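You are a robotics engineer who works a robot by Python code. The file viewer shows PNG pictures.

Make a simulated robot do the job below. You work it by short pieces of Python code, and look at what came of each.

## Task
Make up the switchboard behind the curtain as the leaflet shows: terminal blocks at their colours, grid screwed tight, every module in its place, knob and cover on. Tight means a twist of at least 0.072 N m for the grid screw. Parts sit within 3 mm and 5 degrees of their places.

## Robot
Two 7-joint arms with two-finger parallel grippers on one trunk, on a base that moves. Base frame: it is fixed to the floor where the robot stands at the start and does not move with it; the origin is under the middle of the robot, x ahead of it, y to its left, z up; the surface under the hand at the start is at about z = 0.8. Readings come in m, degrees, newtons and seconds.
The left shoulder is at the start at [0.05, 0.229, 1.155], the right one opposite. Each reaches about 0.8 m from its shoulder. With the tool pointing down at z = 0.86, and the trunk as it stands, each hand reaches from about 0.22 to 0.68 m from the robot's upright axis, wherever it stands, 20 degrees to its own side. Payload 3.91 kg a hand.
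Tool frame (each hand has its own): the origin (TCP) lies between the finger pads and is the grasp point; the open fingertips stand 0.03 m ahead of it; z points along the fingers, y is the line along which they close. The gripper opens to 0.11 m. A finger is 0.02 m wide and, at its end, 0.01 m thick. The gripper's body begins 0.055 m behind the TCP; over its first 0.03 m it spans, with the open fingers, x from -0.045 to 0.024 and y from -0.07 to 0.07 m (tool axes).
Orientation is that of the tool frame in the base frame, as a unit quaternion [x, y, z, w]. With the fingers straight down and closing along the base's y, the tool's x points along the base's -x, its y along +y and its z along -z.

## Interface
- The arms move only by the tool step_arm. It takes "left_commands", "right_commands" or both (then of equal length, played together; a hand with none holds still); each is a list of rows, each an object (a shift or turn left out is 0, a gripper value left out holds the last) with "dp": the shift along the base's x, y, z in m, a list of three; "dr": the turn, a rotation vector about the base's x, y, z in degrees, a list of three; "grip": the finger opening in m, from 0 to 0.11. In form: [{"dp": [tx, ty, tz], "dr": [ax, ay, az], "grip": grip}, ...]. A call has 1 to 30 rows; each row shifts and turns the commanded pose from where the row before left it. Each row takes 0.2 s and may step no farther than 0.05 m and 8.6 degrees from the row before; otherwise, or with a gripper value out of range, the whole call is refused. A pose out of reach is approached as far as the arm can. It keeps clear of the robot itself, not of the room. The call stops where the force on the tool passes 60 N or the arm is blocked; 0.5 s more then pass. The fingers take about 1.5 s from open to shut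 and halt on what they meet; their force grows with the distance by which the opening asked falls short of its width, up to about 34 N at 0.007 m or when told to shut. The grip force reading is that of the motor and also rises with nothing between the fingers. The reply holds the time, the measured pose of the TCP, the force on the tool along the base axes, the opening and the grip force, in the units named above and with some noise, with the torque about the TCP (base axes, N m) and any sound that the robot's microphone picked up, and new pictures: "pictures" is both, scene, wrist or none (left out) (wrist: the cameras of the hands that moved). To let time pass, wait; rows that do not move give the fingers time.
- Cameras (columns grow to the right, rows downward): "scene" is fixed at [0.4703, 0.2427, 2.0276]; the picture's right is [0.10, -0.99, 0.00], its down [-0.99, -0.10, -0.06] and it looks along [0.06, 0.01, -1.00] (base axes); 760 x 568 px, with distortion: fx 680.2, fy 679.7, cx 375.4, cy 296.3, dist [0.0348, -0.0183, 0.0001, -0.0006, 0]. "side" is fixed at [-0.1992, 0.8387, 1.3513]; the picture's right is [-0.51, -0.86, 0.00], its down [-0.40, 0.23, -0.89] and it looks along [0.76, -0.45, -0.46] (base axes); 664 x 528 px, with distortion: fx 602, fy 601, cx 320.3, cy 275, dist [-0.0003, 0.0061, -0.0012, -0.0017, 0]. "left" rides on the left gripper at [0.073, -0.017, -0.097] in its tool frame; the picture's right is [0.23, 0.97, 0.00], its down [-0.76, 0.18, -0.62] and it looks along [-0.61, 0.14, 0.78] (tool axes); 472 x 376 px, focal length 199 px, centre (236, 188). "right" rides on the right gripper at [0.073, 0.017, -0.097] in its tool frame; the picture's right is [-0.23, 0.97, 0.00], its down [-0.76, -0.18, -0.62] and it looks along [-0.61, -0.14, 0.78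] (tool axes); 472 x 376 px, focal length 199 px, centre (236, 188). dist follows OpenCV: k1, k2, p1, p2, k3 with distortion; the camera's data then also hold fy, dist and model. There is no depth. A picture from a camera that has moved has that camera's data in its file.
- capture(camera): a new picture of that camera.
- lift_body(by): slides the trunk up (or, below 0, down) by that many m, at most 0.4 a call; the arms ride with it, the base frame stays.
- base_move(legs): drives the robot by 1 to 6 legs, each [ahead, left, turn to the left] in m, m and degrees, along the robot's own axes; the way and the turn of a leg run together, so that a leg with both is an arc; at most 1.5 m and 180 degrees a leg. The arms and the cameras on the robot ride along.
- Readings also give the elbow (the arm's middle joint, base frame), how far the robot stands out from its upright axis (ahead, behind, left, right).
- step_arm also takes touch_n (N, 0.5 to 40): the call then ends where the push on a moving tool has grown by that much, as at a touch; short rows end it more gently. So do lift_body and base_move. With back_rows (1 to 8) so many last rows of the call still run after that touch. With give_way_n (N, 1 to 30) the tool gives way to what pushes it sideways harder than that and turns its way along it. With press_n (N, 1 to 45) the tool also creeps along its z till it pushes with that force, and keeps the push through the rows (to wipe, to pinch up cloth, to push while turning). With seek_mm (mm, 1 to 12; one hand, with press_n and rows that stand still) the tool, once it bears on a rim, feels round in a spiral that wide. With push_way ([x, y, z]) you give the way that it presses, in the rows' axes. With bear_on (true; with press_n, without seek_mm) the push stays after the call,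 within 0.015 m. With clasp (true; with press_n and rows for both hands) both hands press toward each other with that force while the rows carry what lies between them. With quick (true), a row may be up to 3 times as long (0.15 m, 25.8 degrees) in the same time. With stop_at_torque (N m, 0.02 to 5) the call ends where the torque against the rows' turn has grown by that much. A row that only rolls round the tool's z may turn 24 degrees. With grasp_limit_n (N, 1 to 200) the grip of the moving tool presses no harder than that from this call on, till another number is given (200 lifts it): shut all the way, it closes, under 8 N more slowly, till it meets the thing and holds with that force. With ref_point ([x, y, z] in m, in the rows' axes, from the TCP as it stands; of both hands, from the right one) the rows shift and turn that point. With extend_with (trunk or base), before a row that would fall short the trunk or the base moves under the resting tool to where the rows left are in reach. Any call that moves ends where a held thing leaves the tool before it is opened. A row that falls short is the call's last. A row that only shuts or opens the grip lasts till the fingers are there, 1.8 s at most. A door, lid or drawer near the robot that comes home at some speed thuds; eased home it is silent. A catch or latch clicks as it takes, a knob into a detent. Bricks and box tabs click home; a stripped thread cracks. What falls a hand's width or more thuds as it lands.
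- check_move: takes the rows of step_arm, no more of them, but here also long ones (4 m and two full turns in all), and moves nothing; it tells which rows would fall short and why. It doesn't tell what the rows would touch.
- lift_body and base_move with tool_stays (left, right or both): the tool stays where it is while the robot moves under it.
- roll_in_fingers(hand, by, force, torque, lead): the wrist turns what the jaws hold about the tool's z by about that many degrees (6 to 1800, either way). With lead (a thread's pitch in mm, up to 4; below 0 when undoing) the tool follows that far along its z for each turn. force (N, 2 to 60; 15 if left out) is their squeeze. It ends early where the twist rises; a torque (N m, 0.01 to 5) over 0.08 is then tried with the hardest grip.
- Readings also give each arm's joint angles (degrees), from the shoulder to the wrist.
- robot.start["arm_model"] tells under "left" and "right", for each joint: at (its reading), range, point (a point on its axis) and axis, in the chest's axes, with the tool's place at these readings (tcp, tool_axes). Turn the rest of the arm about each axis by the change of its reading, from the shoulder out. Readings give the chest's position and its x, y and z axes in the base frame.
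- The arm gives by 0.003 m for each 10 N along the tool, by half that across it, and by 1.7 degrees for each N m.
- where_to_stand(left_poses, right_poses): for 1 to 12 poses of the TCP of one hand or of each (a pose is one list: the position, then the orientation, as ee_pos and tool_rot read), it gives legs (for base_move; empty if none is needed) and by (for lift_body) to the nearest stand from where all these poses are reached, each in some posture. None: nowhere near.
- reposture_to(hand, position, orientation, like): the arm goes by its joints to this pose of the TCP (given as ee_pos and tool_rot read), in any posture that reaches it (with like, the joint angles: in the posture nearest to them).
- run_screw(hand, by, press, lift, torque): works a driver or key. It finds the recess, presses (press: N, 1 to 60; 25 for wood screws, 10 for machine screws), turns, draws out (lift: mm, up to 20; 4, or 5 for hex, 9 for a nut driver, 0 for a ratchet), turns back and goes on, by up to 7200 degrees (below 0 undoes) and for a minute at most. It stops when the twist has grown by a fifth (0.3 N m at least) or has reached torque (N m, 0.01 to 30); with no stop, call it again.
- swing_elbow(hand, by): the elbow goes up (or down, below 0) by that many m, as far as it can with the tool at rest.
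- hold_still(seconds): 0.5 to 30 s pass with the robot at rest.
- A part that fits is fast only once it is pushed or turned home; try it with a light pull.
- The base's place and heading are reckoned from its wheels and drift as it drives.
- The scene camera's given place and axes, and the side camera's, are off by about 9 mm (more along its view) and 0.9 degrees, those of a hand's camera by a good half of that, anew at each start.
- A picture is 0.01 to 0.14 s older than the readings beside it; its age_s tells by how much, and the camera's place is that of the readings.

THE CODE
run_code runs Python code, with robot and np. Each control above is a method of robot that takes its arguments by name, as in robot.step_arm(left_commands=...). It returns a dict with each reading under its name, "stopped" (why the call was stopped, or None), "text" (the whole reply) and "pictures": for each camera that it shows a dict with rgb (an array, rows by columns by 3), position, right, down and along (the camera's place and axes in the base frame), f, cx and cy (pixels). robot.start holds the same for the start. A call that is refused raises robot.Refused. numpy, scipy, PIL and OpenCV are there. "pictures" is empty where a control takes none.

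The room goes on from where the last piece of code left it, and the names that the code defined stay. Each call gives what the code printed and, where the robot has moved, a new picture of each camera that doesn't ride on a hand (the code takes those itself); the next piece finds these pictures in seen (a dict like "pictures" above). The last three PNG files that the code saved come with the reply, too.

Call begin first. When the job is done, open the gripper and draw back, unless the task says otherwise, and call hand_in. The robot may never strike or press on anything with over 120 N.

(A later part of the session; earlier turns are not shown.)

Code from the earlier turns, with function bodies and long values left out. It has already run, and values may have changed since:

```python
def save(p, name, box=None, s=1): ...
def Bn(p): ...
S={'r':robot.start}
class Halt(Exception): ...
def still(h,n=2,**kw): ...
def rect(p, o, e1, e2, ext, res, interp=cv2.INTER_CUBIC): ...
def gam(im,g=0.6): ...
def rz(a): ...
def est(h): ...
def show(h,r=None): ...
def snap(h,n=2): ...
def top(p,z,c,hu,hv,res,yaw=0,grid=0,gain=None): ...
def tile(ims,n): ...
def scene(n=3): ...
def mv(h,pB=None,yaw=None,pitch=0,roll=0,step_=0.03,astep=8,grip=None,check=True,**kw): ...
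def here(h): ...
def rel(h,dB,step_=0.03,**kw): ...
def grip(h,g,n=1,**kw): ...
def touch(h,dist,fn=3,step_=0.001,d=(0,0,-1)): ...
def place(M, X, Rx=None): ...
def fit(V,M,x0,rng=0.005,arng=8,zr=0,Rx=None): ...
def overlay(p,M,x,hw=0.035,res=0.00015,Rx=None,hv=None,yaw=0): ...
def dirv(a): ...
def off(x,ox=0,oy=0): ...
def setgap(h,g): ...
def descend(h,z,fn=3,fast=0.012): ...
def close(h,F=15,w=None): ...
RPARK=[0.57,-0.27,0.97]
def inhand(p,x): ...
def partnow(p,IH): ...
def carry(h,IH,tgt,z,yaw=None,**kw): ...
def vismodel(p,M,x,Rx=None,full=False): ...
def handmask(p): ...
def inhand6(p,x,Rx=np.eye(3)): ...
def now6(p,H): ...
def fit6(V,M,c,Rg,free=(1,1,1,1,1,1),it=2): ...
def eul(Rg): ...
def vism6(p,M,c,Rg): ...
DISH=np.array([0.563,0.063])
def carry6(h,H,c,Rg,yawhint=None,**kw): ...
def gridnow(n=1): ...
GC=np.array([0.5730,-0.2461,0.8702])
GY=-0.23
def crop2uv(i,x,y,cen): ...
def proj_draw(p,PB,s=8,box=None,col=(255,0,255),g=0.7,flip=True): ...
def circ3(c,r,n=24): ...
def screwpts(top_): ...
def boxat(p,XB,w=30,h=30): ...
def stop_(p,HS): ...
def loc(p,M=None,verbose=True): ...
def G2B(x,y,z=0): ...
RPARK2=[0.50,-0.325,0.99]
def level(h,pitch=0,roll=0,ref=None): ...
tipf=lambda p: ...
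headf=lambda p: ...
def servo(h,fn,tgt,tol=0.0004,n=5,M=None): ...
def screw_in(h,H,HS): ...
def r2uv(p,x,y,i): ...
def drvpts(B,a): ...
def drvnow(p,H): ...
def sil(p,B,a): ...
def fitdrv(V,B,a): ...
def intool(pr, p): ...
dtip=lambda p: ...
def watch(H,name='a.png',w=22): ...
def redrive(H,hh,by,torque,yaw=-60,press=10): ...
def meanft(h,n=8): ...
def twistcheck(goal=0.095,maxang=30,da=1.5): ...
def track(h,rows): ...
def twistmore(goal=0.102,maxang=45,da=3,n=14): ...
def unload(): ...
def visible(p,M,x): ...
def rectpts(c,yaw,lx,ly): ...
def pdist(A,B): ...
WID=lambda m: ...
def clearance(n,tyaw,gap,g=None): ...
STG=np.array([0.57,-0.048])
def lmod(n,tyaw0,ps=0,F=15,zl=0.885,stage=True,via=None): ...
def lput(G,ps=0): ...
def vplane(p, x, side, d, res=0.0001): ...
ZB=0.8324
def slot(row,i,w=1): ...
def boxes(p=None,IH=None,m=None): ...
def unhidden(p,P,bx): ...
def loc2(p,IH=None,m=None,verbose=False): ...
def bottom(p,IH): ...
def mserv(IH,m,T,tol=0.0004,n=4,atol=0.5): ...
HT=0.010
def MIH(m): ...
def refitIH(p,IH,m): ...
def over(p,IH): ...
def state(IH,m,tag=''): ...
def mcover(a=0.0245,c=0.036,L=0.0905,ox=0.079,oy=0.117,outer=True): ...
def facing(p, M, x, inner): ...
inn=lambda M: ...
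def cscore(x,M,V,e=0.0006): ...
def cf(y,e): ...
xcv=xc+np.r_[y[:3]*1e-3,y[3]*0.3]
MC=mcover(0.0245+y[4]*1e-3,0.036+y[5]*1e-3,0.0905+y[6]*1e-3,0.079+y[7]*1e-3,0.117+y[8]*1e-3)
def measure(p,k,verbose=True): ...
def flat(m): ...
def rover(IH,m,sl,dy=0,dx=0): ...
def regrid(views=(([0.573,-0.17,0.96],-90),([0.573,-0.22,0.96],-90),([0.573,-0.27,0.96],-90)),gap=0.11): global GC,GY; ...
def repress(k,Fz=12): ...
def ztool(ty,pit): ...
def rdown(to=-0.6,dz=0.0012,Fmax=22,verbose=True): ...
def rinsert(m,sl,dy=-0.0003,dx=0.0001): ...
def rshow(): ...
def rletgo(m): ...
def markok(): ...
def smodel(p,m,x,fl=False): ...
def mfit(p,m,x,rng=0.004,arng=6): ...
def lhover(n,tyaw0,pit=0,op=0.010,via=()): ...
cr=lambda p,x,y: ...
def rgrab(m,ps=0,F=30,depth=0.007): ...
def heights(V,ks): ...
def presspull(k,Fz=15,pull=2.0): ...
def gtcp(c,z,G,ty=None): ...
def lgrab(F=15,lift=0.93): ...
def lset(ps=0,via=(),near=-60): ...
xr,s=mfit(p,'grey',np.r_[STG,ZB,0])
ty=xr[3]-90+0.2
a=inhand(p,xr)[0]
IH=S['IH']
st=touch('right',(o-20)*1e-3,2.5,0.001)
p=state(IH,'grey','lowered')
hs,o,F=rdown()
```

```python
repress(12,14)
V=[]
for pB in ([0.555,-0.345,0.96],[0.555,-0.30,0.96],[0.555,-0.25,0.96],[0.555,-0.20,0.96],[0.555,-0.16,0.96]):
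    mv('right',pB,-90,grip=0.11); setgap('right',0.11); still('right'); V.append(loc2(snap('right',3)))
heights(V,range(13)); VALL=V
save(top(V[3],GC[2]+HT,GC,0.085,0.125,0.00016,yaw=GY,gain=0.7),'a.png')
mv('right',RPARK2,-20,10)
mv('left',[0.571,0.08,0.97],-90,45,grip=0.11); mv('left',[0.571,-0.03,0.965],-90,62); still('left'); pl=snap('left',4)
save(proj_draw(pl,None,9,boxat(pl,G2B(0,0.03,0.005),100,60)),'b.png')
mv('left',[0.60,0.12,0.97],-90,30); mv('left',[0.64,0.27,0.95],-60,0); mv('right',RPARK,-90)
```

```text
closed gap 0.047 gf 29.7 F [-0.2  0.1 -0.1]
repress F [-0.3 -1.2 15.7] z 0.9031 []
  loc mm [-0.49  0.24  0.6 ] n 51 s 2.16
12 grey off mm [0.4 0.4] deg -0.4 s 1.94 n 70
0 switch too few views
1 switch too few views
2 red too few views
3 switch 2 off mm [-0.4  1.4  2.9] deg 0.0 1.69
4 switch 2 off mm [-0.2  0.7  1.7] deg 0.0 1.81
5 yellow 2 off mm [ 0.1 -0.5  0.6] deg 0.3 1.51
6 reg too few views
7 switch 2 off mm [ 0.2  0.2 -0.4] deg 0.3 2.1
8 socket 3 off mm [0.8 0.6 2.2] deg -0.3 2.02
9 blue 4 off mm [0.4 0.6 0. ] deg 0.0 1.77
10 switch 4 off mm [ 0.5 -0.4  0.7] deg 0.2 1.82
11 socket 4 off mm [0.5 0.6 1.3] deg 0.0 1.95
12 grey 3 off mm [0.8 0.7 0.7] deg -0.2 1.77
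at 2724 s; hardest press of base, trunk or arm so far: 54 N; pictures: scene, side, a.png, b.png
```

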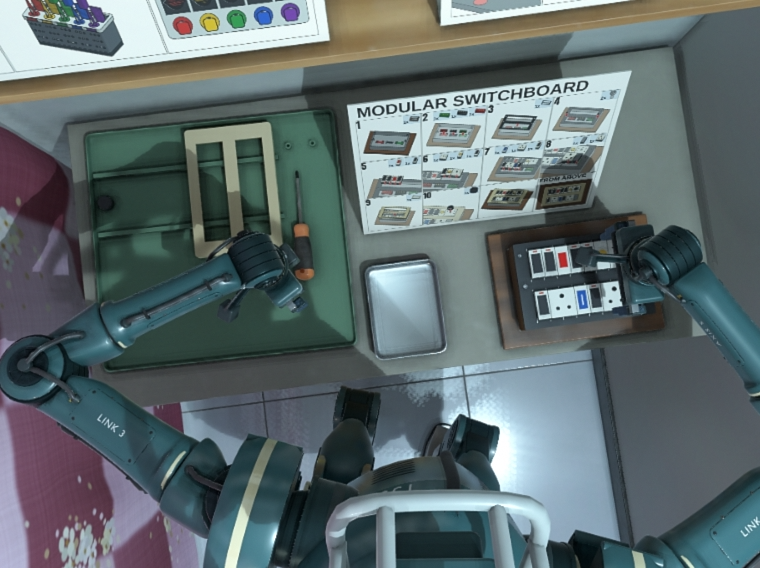

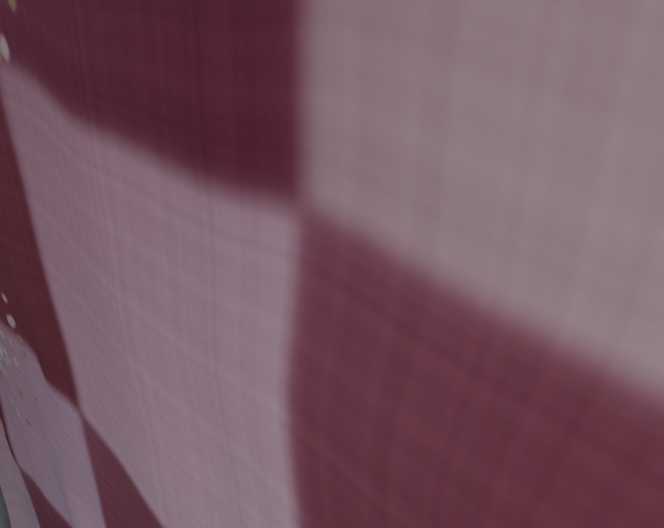

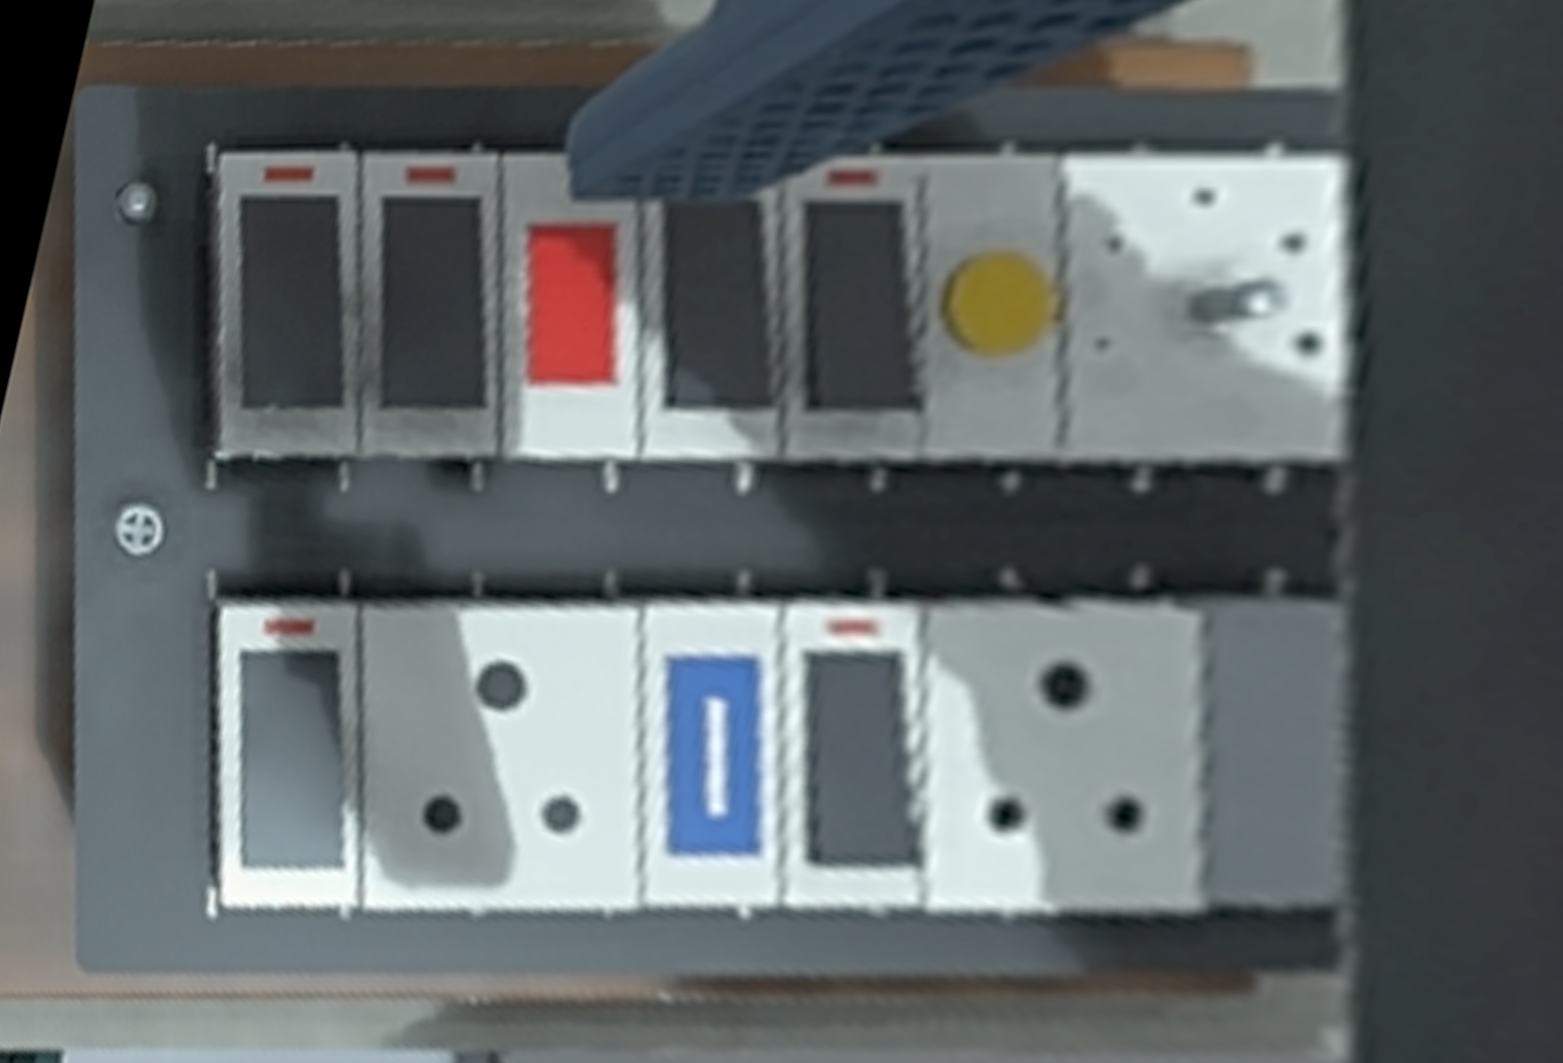

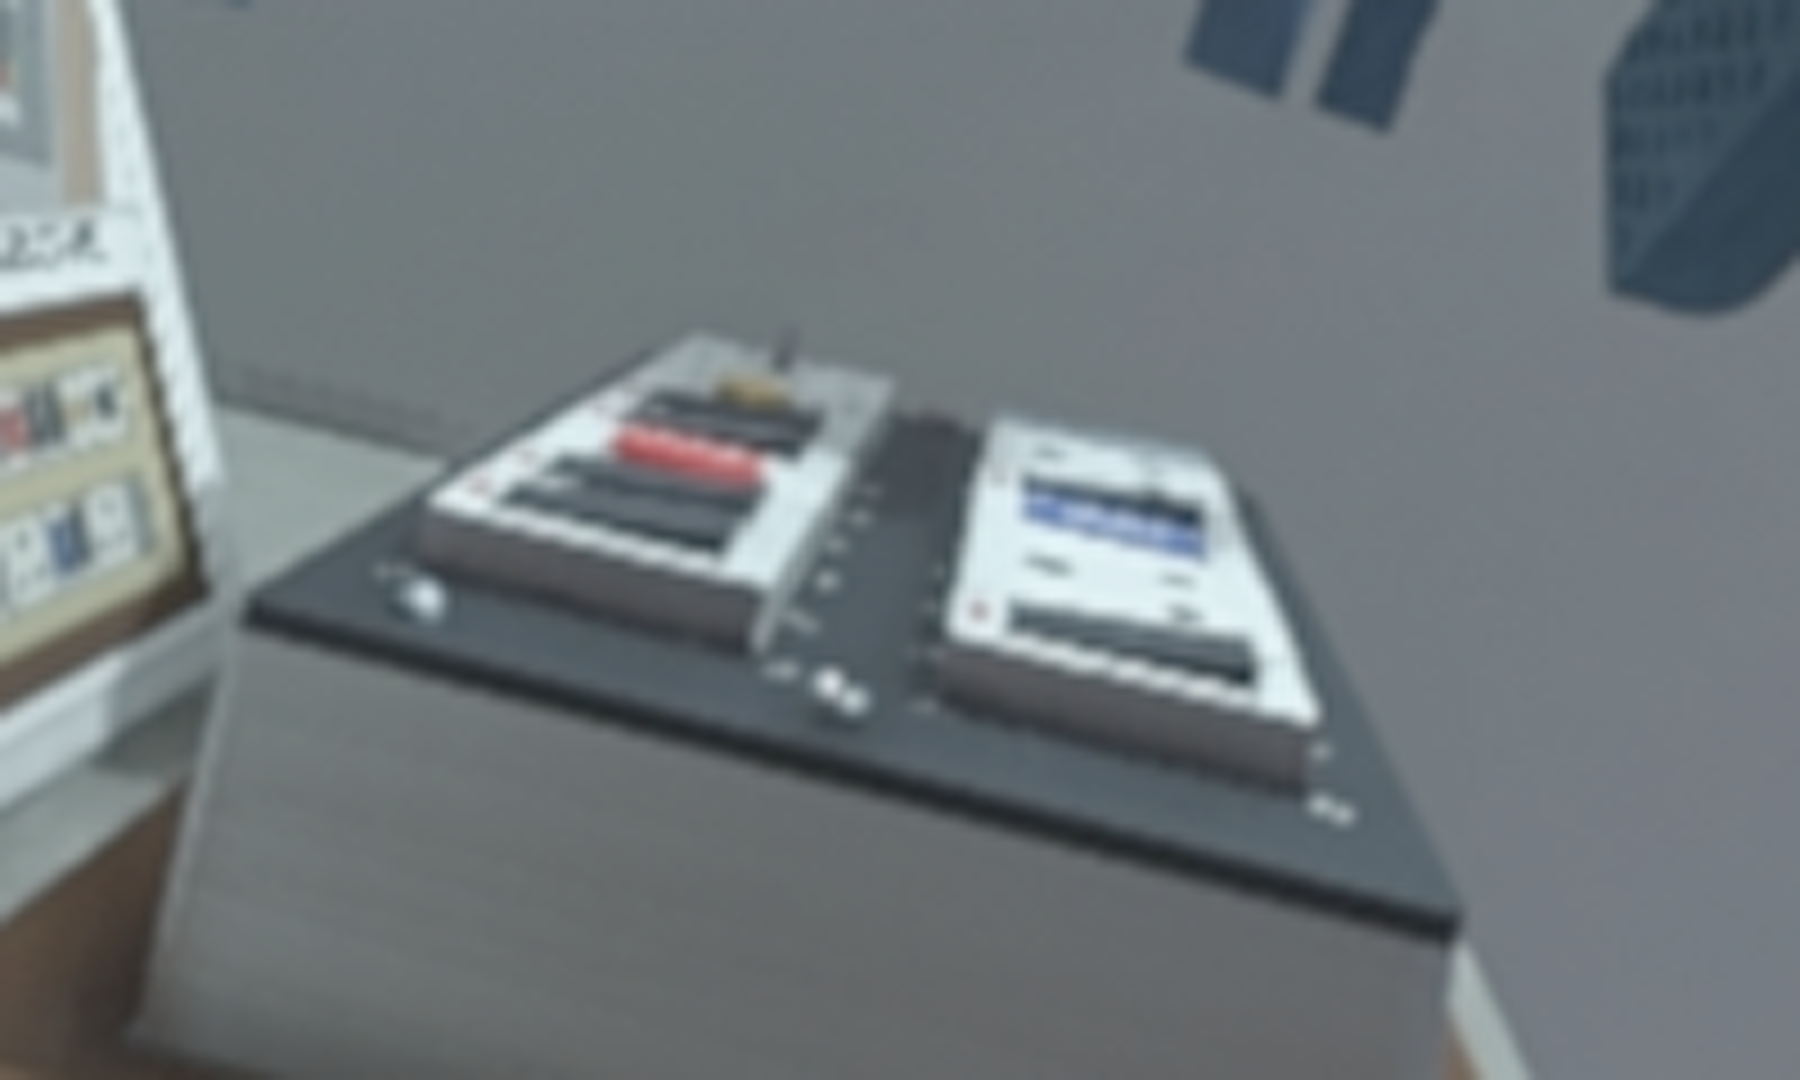

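```python
mv('left',[0.76,0.40,0.94],-90,10,grip=0.11,step_=0.025); mv('left',[0.80,0.42,0.90],-90,25,step_=0.02); still('left'); pc1=snap('left',4); show('left')
mv('left',[0.80,0.37,0.90],-90,25,step_=0.02); still('left'); pc2=snap('left',4)
mv('left',[0.80,0.36,0.94],-90,0,step_=0.02)
def cplane(p,xo,res=0.0001):
    o=np.r_[off(xcv,xo,0),xcv[2]]; e=np.r_[dirv(xcv[3]+90),0]
    im=gam(rect(p,o,e,[0,0,-1],(-0.02,0.06,-0.006,0.030),res),0.6).copy()
    for k in range(-6,30,2): im[int(round((k+6)*10)),::(3 if k%10==0 else 12)]=(255,255,0)
    return im
save(tile([cplane(pc1,0.0791),cplane(pc2,0.0791),cplane(pc1,0.0115),cplane(pc2,0.0115),cplane(pc2,-0.0605),cplane(pc1,-0.0605)],2),'a.png'); save(proj_draw(pc1,None,3,(0,0,472,376)),'b.png')
```

```text
left B [0.7999 0.4223 0.8988] ypr [-90.1  24.9   0.3] gap 0.1096 gf 0.0 F [ 0.6 -0.1 -0.3] T [ 0.02 -0.06 -0.03] elb [0.52 0.55 1.17] q [53, 76, -70, 69, 114, -67, -86] ch 1.2158
at 2730 s; hardest press of base, trunk or arm so far: 54 N; pictures: scene, side, a.png, b.png
```

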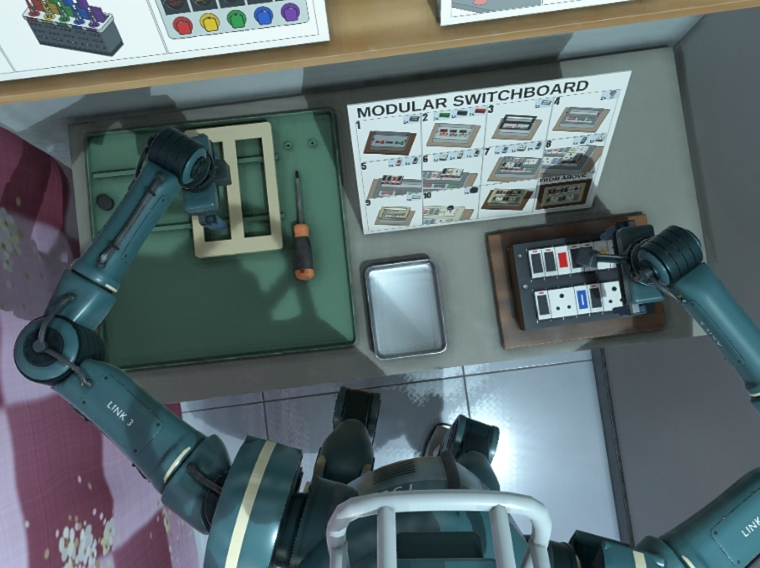

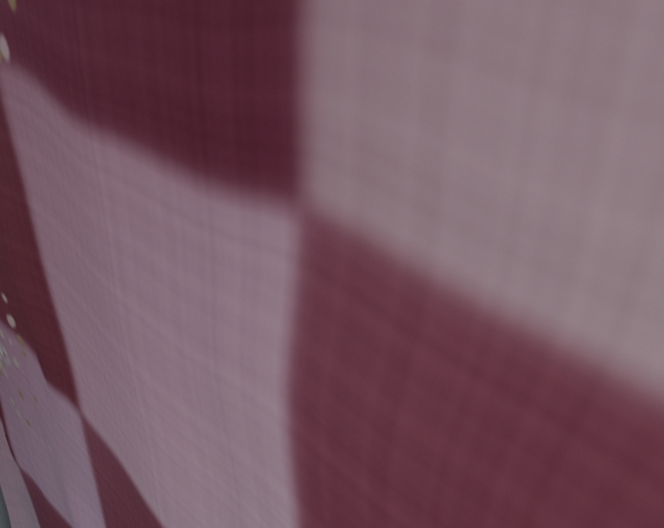

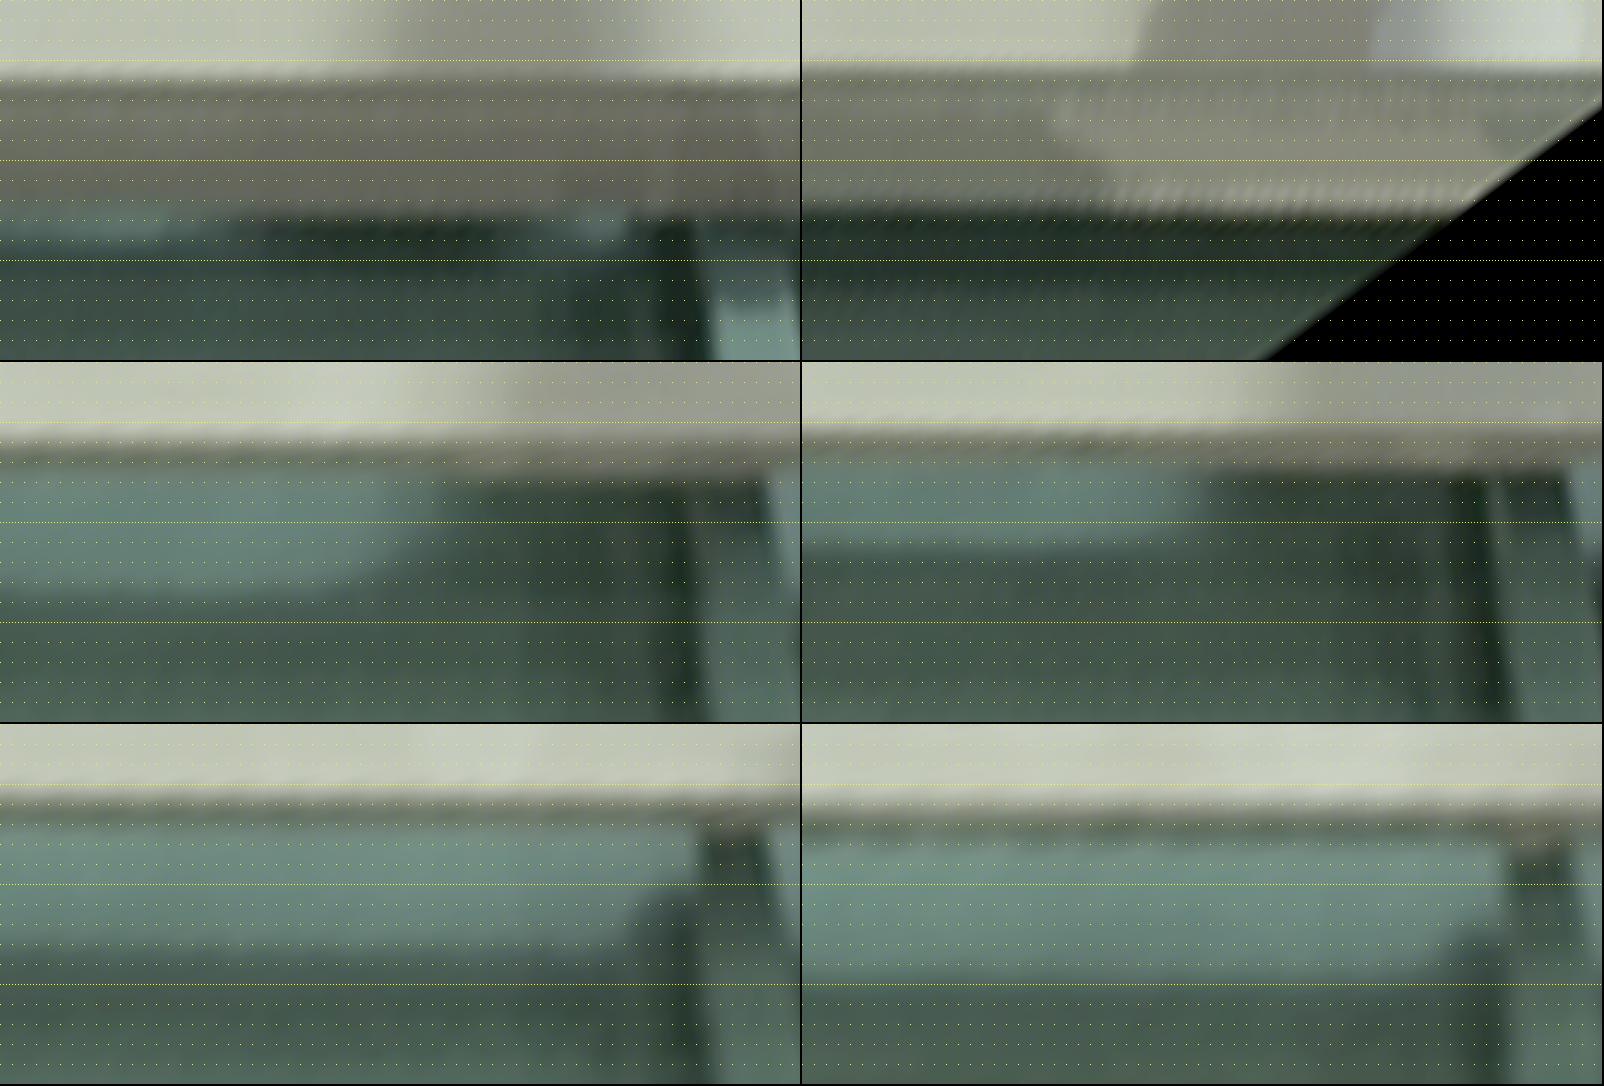

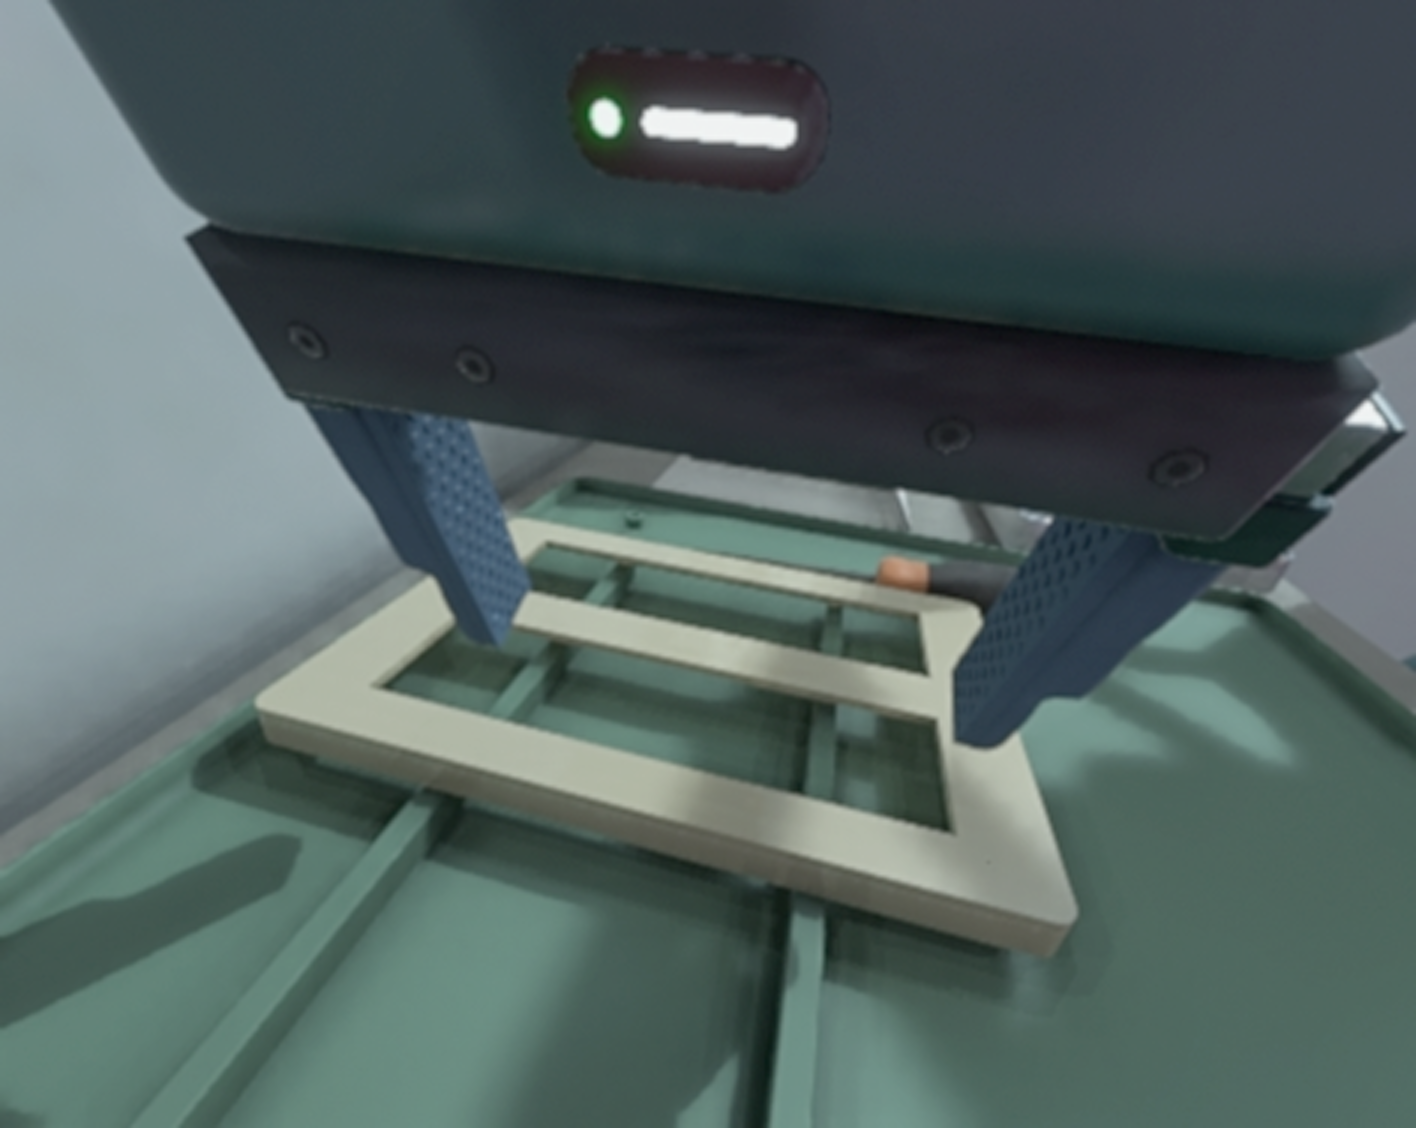

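```python
mv('left',[0.66,0.22,0.97],-45,0,step_=0.025); mv('left',[0.56,0.045,0.98],-90,0,step_=0.025); still('left'); pd1=snap('left',3)
mv('left',[0.66,0.24,0.96],-45,0,step_=0.025)
print(DISH)
save(tile([top(pd1,0.831,DISH,0.11,0.09,0.00025,grid=0.01,gain=0.8),top(scene(),0.831,DISH,0.11,0.09,0.00025,grid=0.01,gain=0.8)],2),'a.png')
```

```text
[0.563 0.063]
at 2737 s; hardest press of base, trunk or arm so far: 54 N; pictures: scene, side, a.png
```

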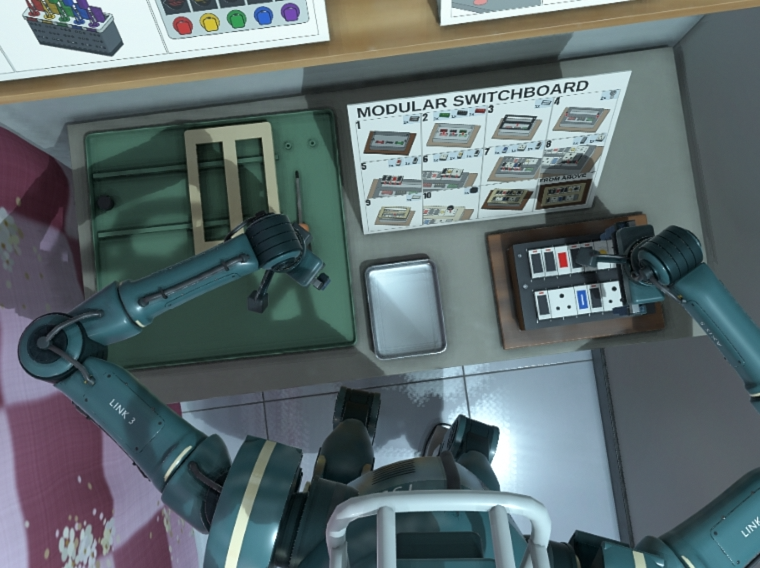

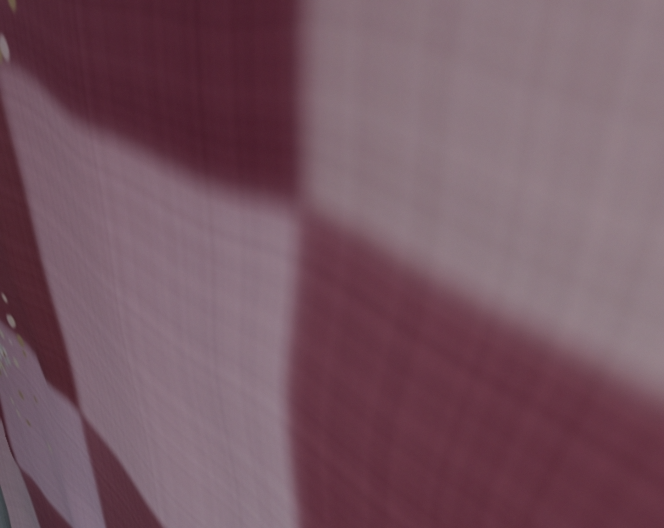

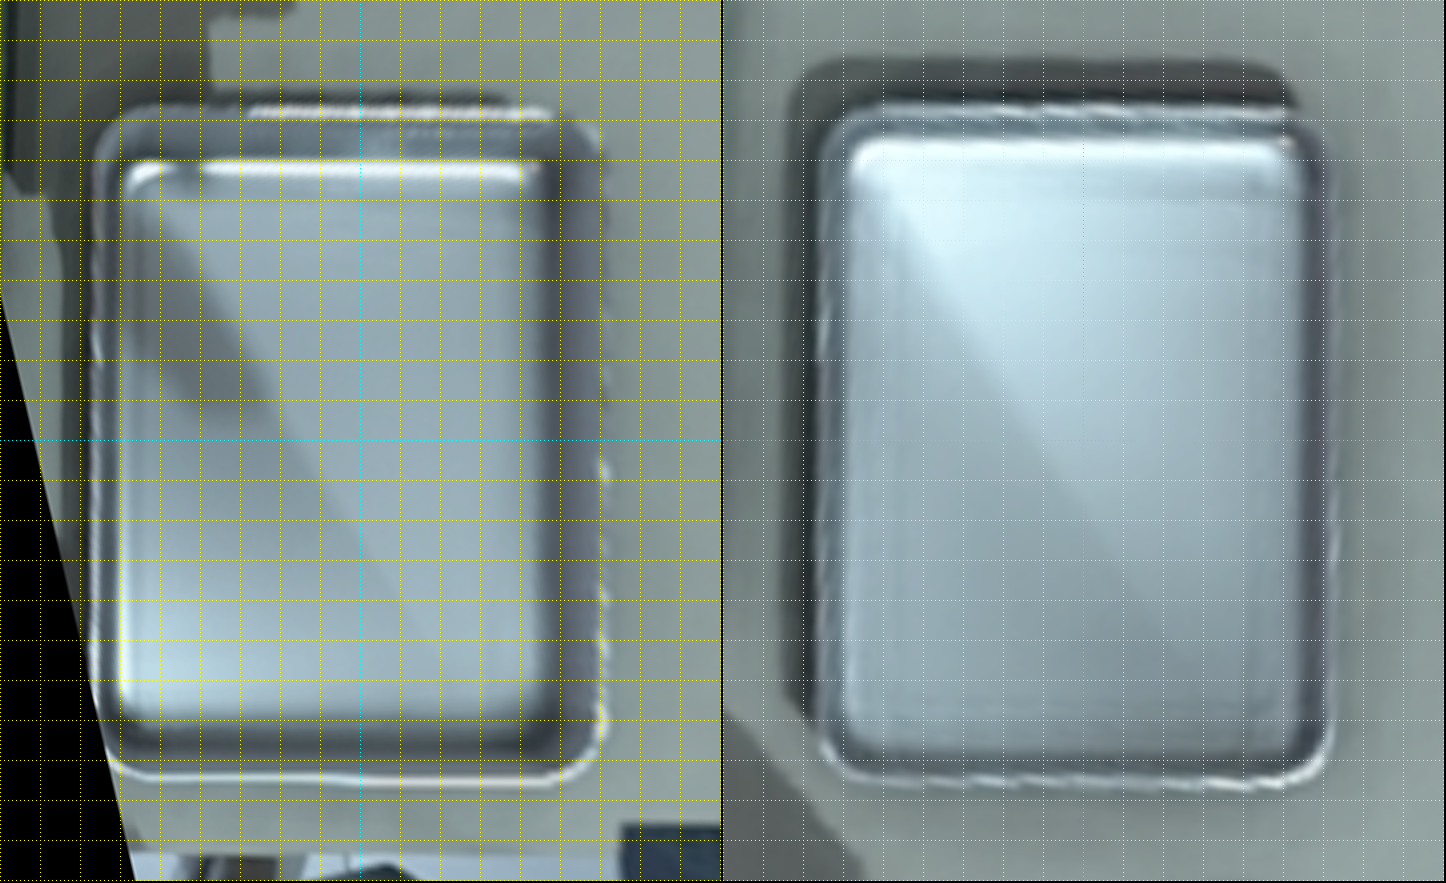

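```python
DISH=np.array([0.562,0.065])
def cmodel(p,x,Rx=None):
    M=vismodel(p,MC,x,Rx); P,N=place(M,x,Rx); d=((Bn(p['position'])-P)*N).sum(1); f=np.where(inn(M),d<=0,d>0)
    L=M[f].copy(); L[:,2]=np.where(inn(L),-0.0037,-0.014); M=M.copy(); M[f,5]=0.3; L[:,5]=0.7
    return vismodel(p,np.vstack([M,L]),x,Rx)
ty=xcv[3]-90
mv('left',[*xcv[:2],0.94],ty,grip=0.036,step_=0.025); mv('left',[*xcv[:2],0.885],ty,step_=0.02); setgap('left',0.036); still('left')
p=snap('left',3); x,s=fit(p,cmodel(p,xcv),xcv,0.003,2); print(x,s); im0=overlay(p,cmodel(p,x),x,0.085,0.00025,hv=0.125,yaw=x[3])
assert s>1.3
mv('left',[*x[:2],0.88],x[3]-90,step_=0.01); descend('left',0.850); close('left',30,0.0235); zg=est('left')[0][2]
F0,T0=meanft('left',6); p=snap('left',3); x,s=fit(p,cmodel(p,x),x,0.002,2); HC=inhand(p,x); print('in hand',np.round(HC[0]*1e3,1),HC[1],s)
rel('left',[0,0,0.02],0.004); rel('left',[0,0,0.035],0.012); F1,T1=meanft('left',10); print('weight',np.round(F1-F0,2),np.round(T1-T0,3)); show('left')
p=snap('left',3); x=partnow(p,HC); save(tile([im0,overlay(p,cmodel(p,x),x,0.085,0.00025,hv=0.125,yaw=x[3])],1),'a.png')
```

```text
[ 0.8199  0.3447  0.8302 88.4845] 1.7582273590721582
closed gap 0.0214 gf 30.0 F [0.1 0.1 0. ]
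in hand [ 0.7  0.4 19.3] 90.05123231270863 1.7642173892733723
weight [ 0.14  0.3  -0.08] [-0.028  0.011  0.015]
left B [0.8184 0.3436 0.9043] ypr [-1.6  0.   0.6] gap 0.0214 gf 29.5 F [ 0.2  0.6 -1.4] T [0.   0.02 0.05] elb [0.57 0.5  1.15] q [62, 63, -72, 77, 79, -81, 34] ch 1.2142
at 2754 s; hardest press of base, trunk or arm so far: 54 N; pictures: scene, side, a.png
```

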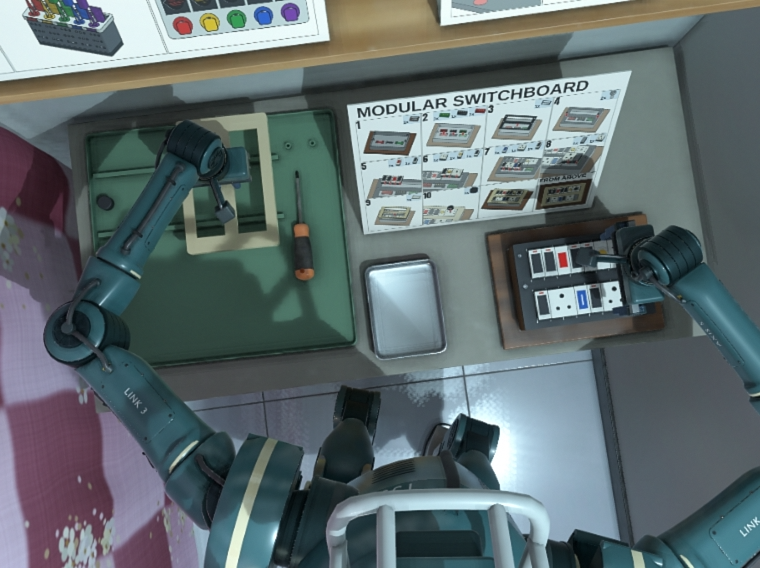

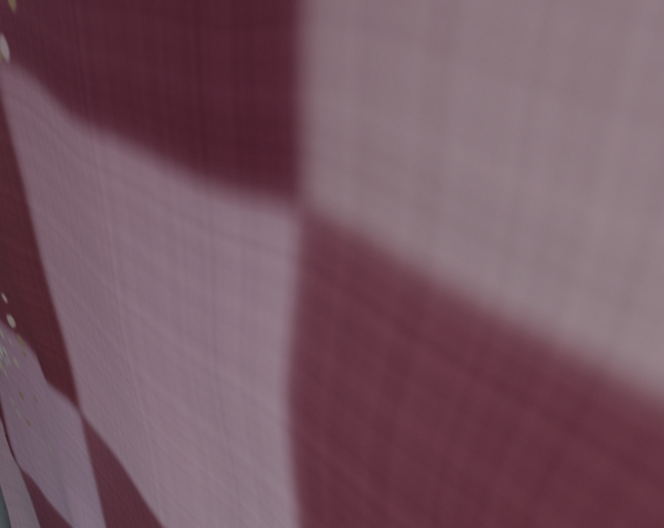

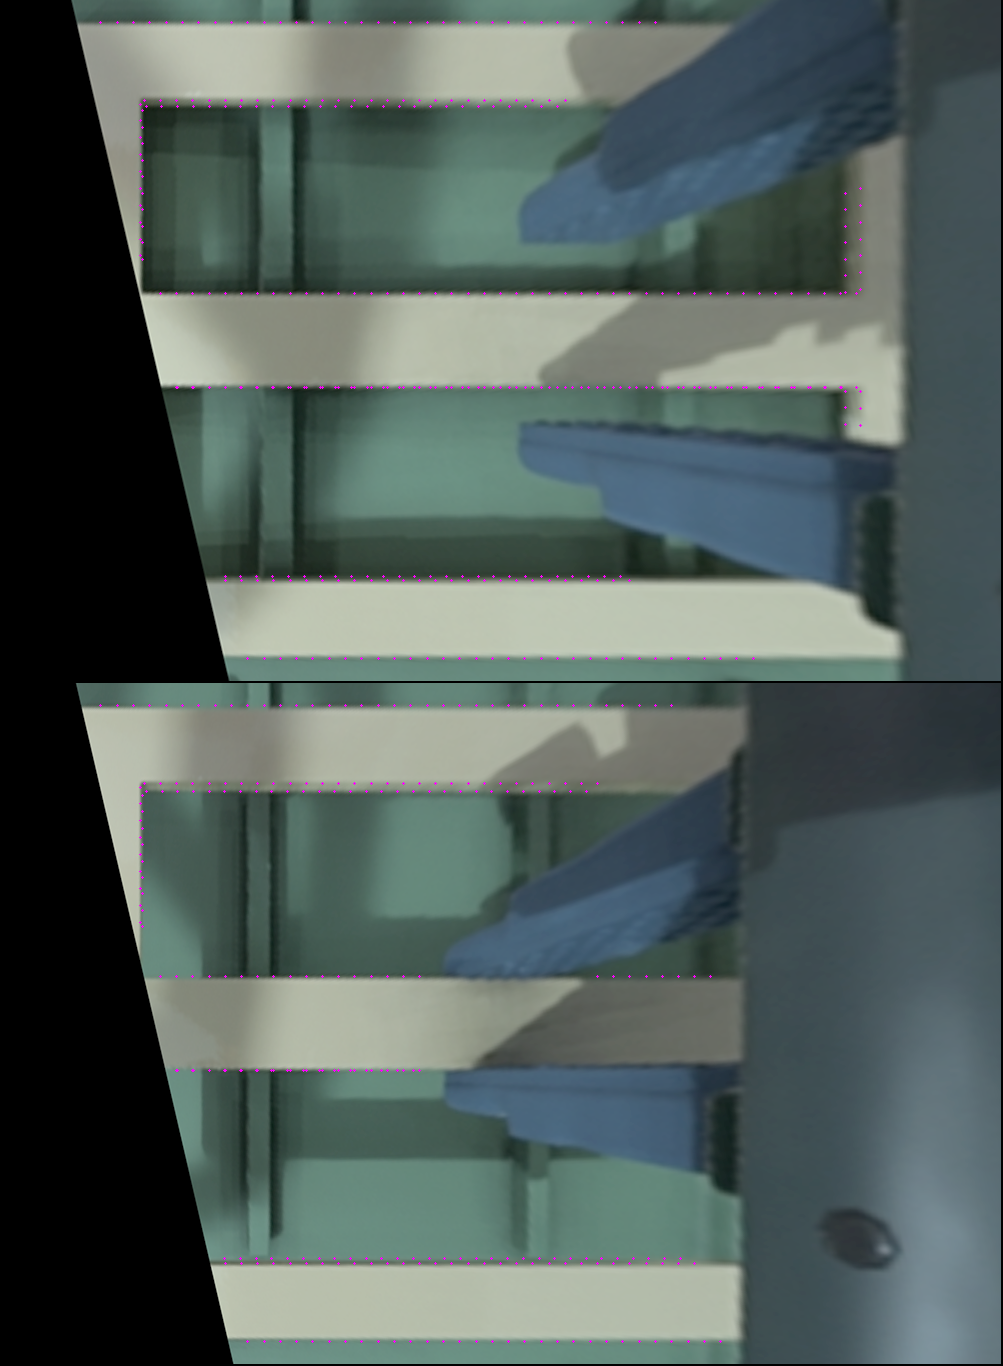

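```python
mv('left',[0.60,0.30,0.91],-1,step_=0.02); mv('left',[0.575,0.16,0.91],-0.7,step_=0.02); carry('left',HC,[DISH[0],DISH[1],89.3],0.905,yaw=0,step_=0.02); show('left')
rel('left',[0,0,0.882-here('left')[2]],0.01); rel('left',[0,0,-0.022],0.002,touch_n=2.5); st=touch('left',0.012,2.5,0.0008); print(st and 'touch',est('left')[0][2]); assert st
grip('left',0.036,2); rel('left',[0,0,0.02],0.005); rel('left',[0,0,0.07],0.02); mv('left',[0.66,0.30,0.95],-30,0)
mv('right',[0.58,-0.10,0.96],-45,grip=0.036,step_=0.025); mv('right',[0.597,0.065,0.95],-0.7,step_=0.025); mv('right',[0.597,0.065,0.89],-0.7,step_=0.02); still('right'); show('right')
p=snap('right',3); x0=np.r_[DISH,0.835,89.3]; x,s=fit(p,cmodel(p,x0),x0,0.004,2); print(x,s); xd=x; pdA=p
save(overlay(p,cmodel(p,x),x,0.085,0.0002,hv=0.125,yaw=x[3]),'a.png')
```

```text
left B [0.5608 0.0647 0.9027] ypr [-1.1  0.1  0.5] gap 0.0214 gf 30.2 F [ 1.1  0.  -1.3] T [ 0.    0.   -0.01] elb [0.61 0.36 1.08] q [59, 34, -80, 117, 64, -95, 102] ch 1.2129
   >> stopped in row 10 (left hand): touch
touch 0.8533327772848506
right B [0.5942 0.0652 0.8897] ypr [-0.7 -0.  -0.1] gap 0.0363 gf 0.0 F [-0.3 -0.2 -0.1] T [-0.01  0.    0.  ] elb [ 0.45 -0.19  1.13] q [76, -4, -99, 81, -103, 80, -115] ch 1.2134
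[ 0.5609  0.0648  0.835  88.1   ] 1.3416117881561092
at 2777 s; hardest press of base, trunk or arm so far: 54 N; pictures: scene, side, a.png
```

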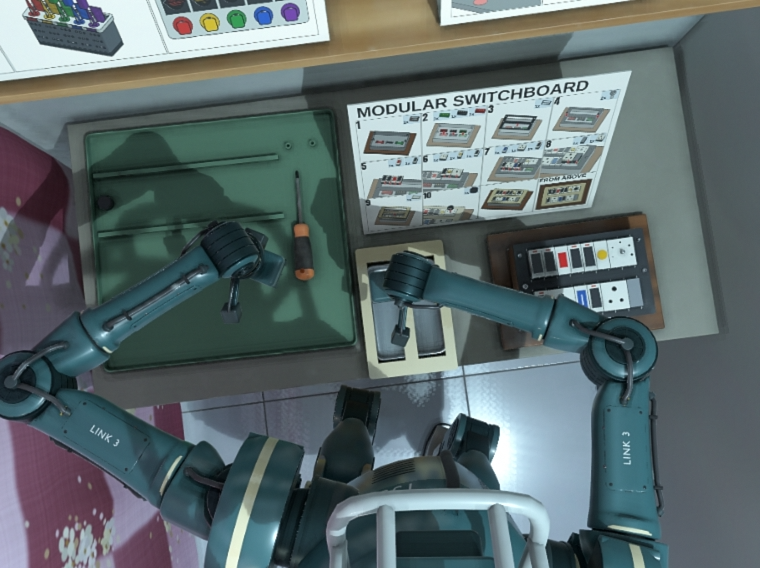

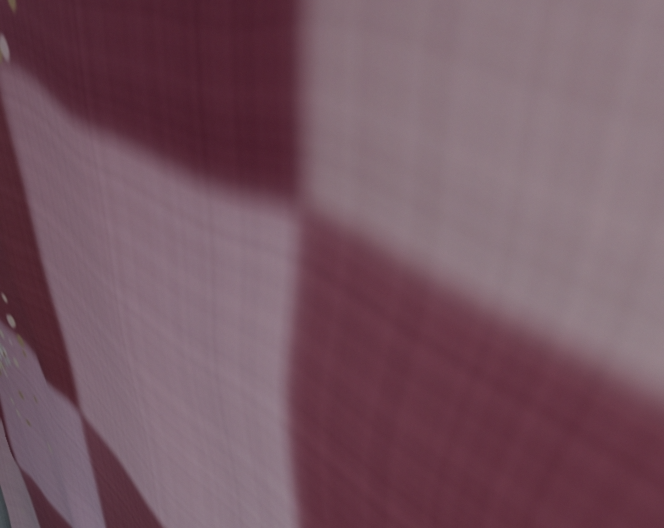

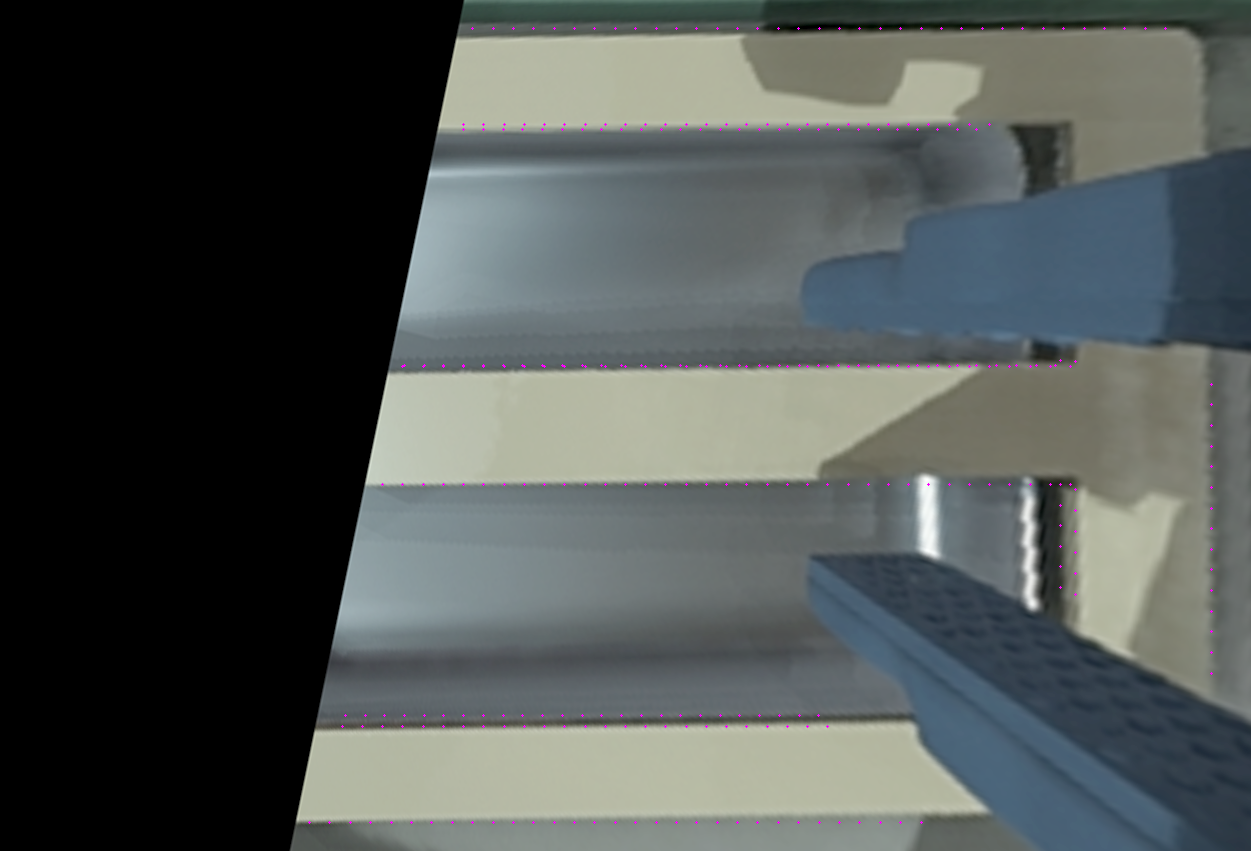

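```python
mv('right',[0.528,0.065,0.89],-0.7,step_=0.02); still('right'); show('right'); pdB=snap('right',3)
def cfit(p,x,free=(1,1,1,0,0,1),rng=0.002):
    x,s=fit(p,cmodel(p,x),x,rng,2 if rng else 0); c,Rg,s=fit6(p,cmodel(p,x),x[:3],rz(x[3]),free); return np.r_[c,np.degrees(np.arctan2(Rg[1,0],Rg[0,0]))],Rg,s
x0=np.r_[0.561,0.0648,0.834,88.9]
for p in (pdA,pdB): xd,Rg,s=cfit(p,x0); print(np.round(xd,4),round(s,2))
save(overlay(pdB,cmodel(pdB,xd),xd,0.085,0.0002,hv=0.125,yaw=xd[3]),'a.png')
g=off(xd,0,0.03375); print('grip at',g); ty=xd[3]-90
mv('right',[*g,0.885],ty,grip=0.012); setgap('right',0.012); rel('right',[0,0,-0.016],0.004,touch_n=2.5); st=touch('right',0.010,2,0.0006); F=Bn(still('right',3)['right_mean force']); ztouch=np.mean([est('right')[0][2] for i in range(4) if still('right',1)]); print(st and 'touch',F,ztouch)
pT=snap('right',3); xt,Rg,s=cfit(pT,xd); print(np.round(xt,4),s,'cover top ahead of TCP',Bn(pT['tcp'])[2]-xt[2])
rel('right',[0,0,0.008],0.004)
```

```text
right B [0.5263 0.0632 0.8908] ypr [-0.8 -0.1 -0.1] gap 0.0363 gf 0.0 F [0.3 0.2 0.6] T [ 0.    0.02 -0.01] elb [ 0.44 -0.22  1.13] q [76, 1, -101, 98, -106, 81, -102] ch 1.2134
[ 0.5623  0.0642  0.8331 88.9018] 1.73
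[ 0.5619  0.0643  0.8332 89.0806] 1.92
grip at [0.5281 0.0648]
   >> stopped in row 12 (right hand): touch
touch [0.0465 0.4204 0.    ] 0.8634342647750362
[ 0.5618  0.0644  0.8335 89.0483] 1.9557261369602628 cover top ahead of TCP 0.02996195955555092
at 2787 s; hardest press of base, trunk or arm so far: 54 N; pictures: scene, side, a.png
```

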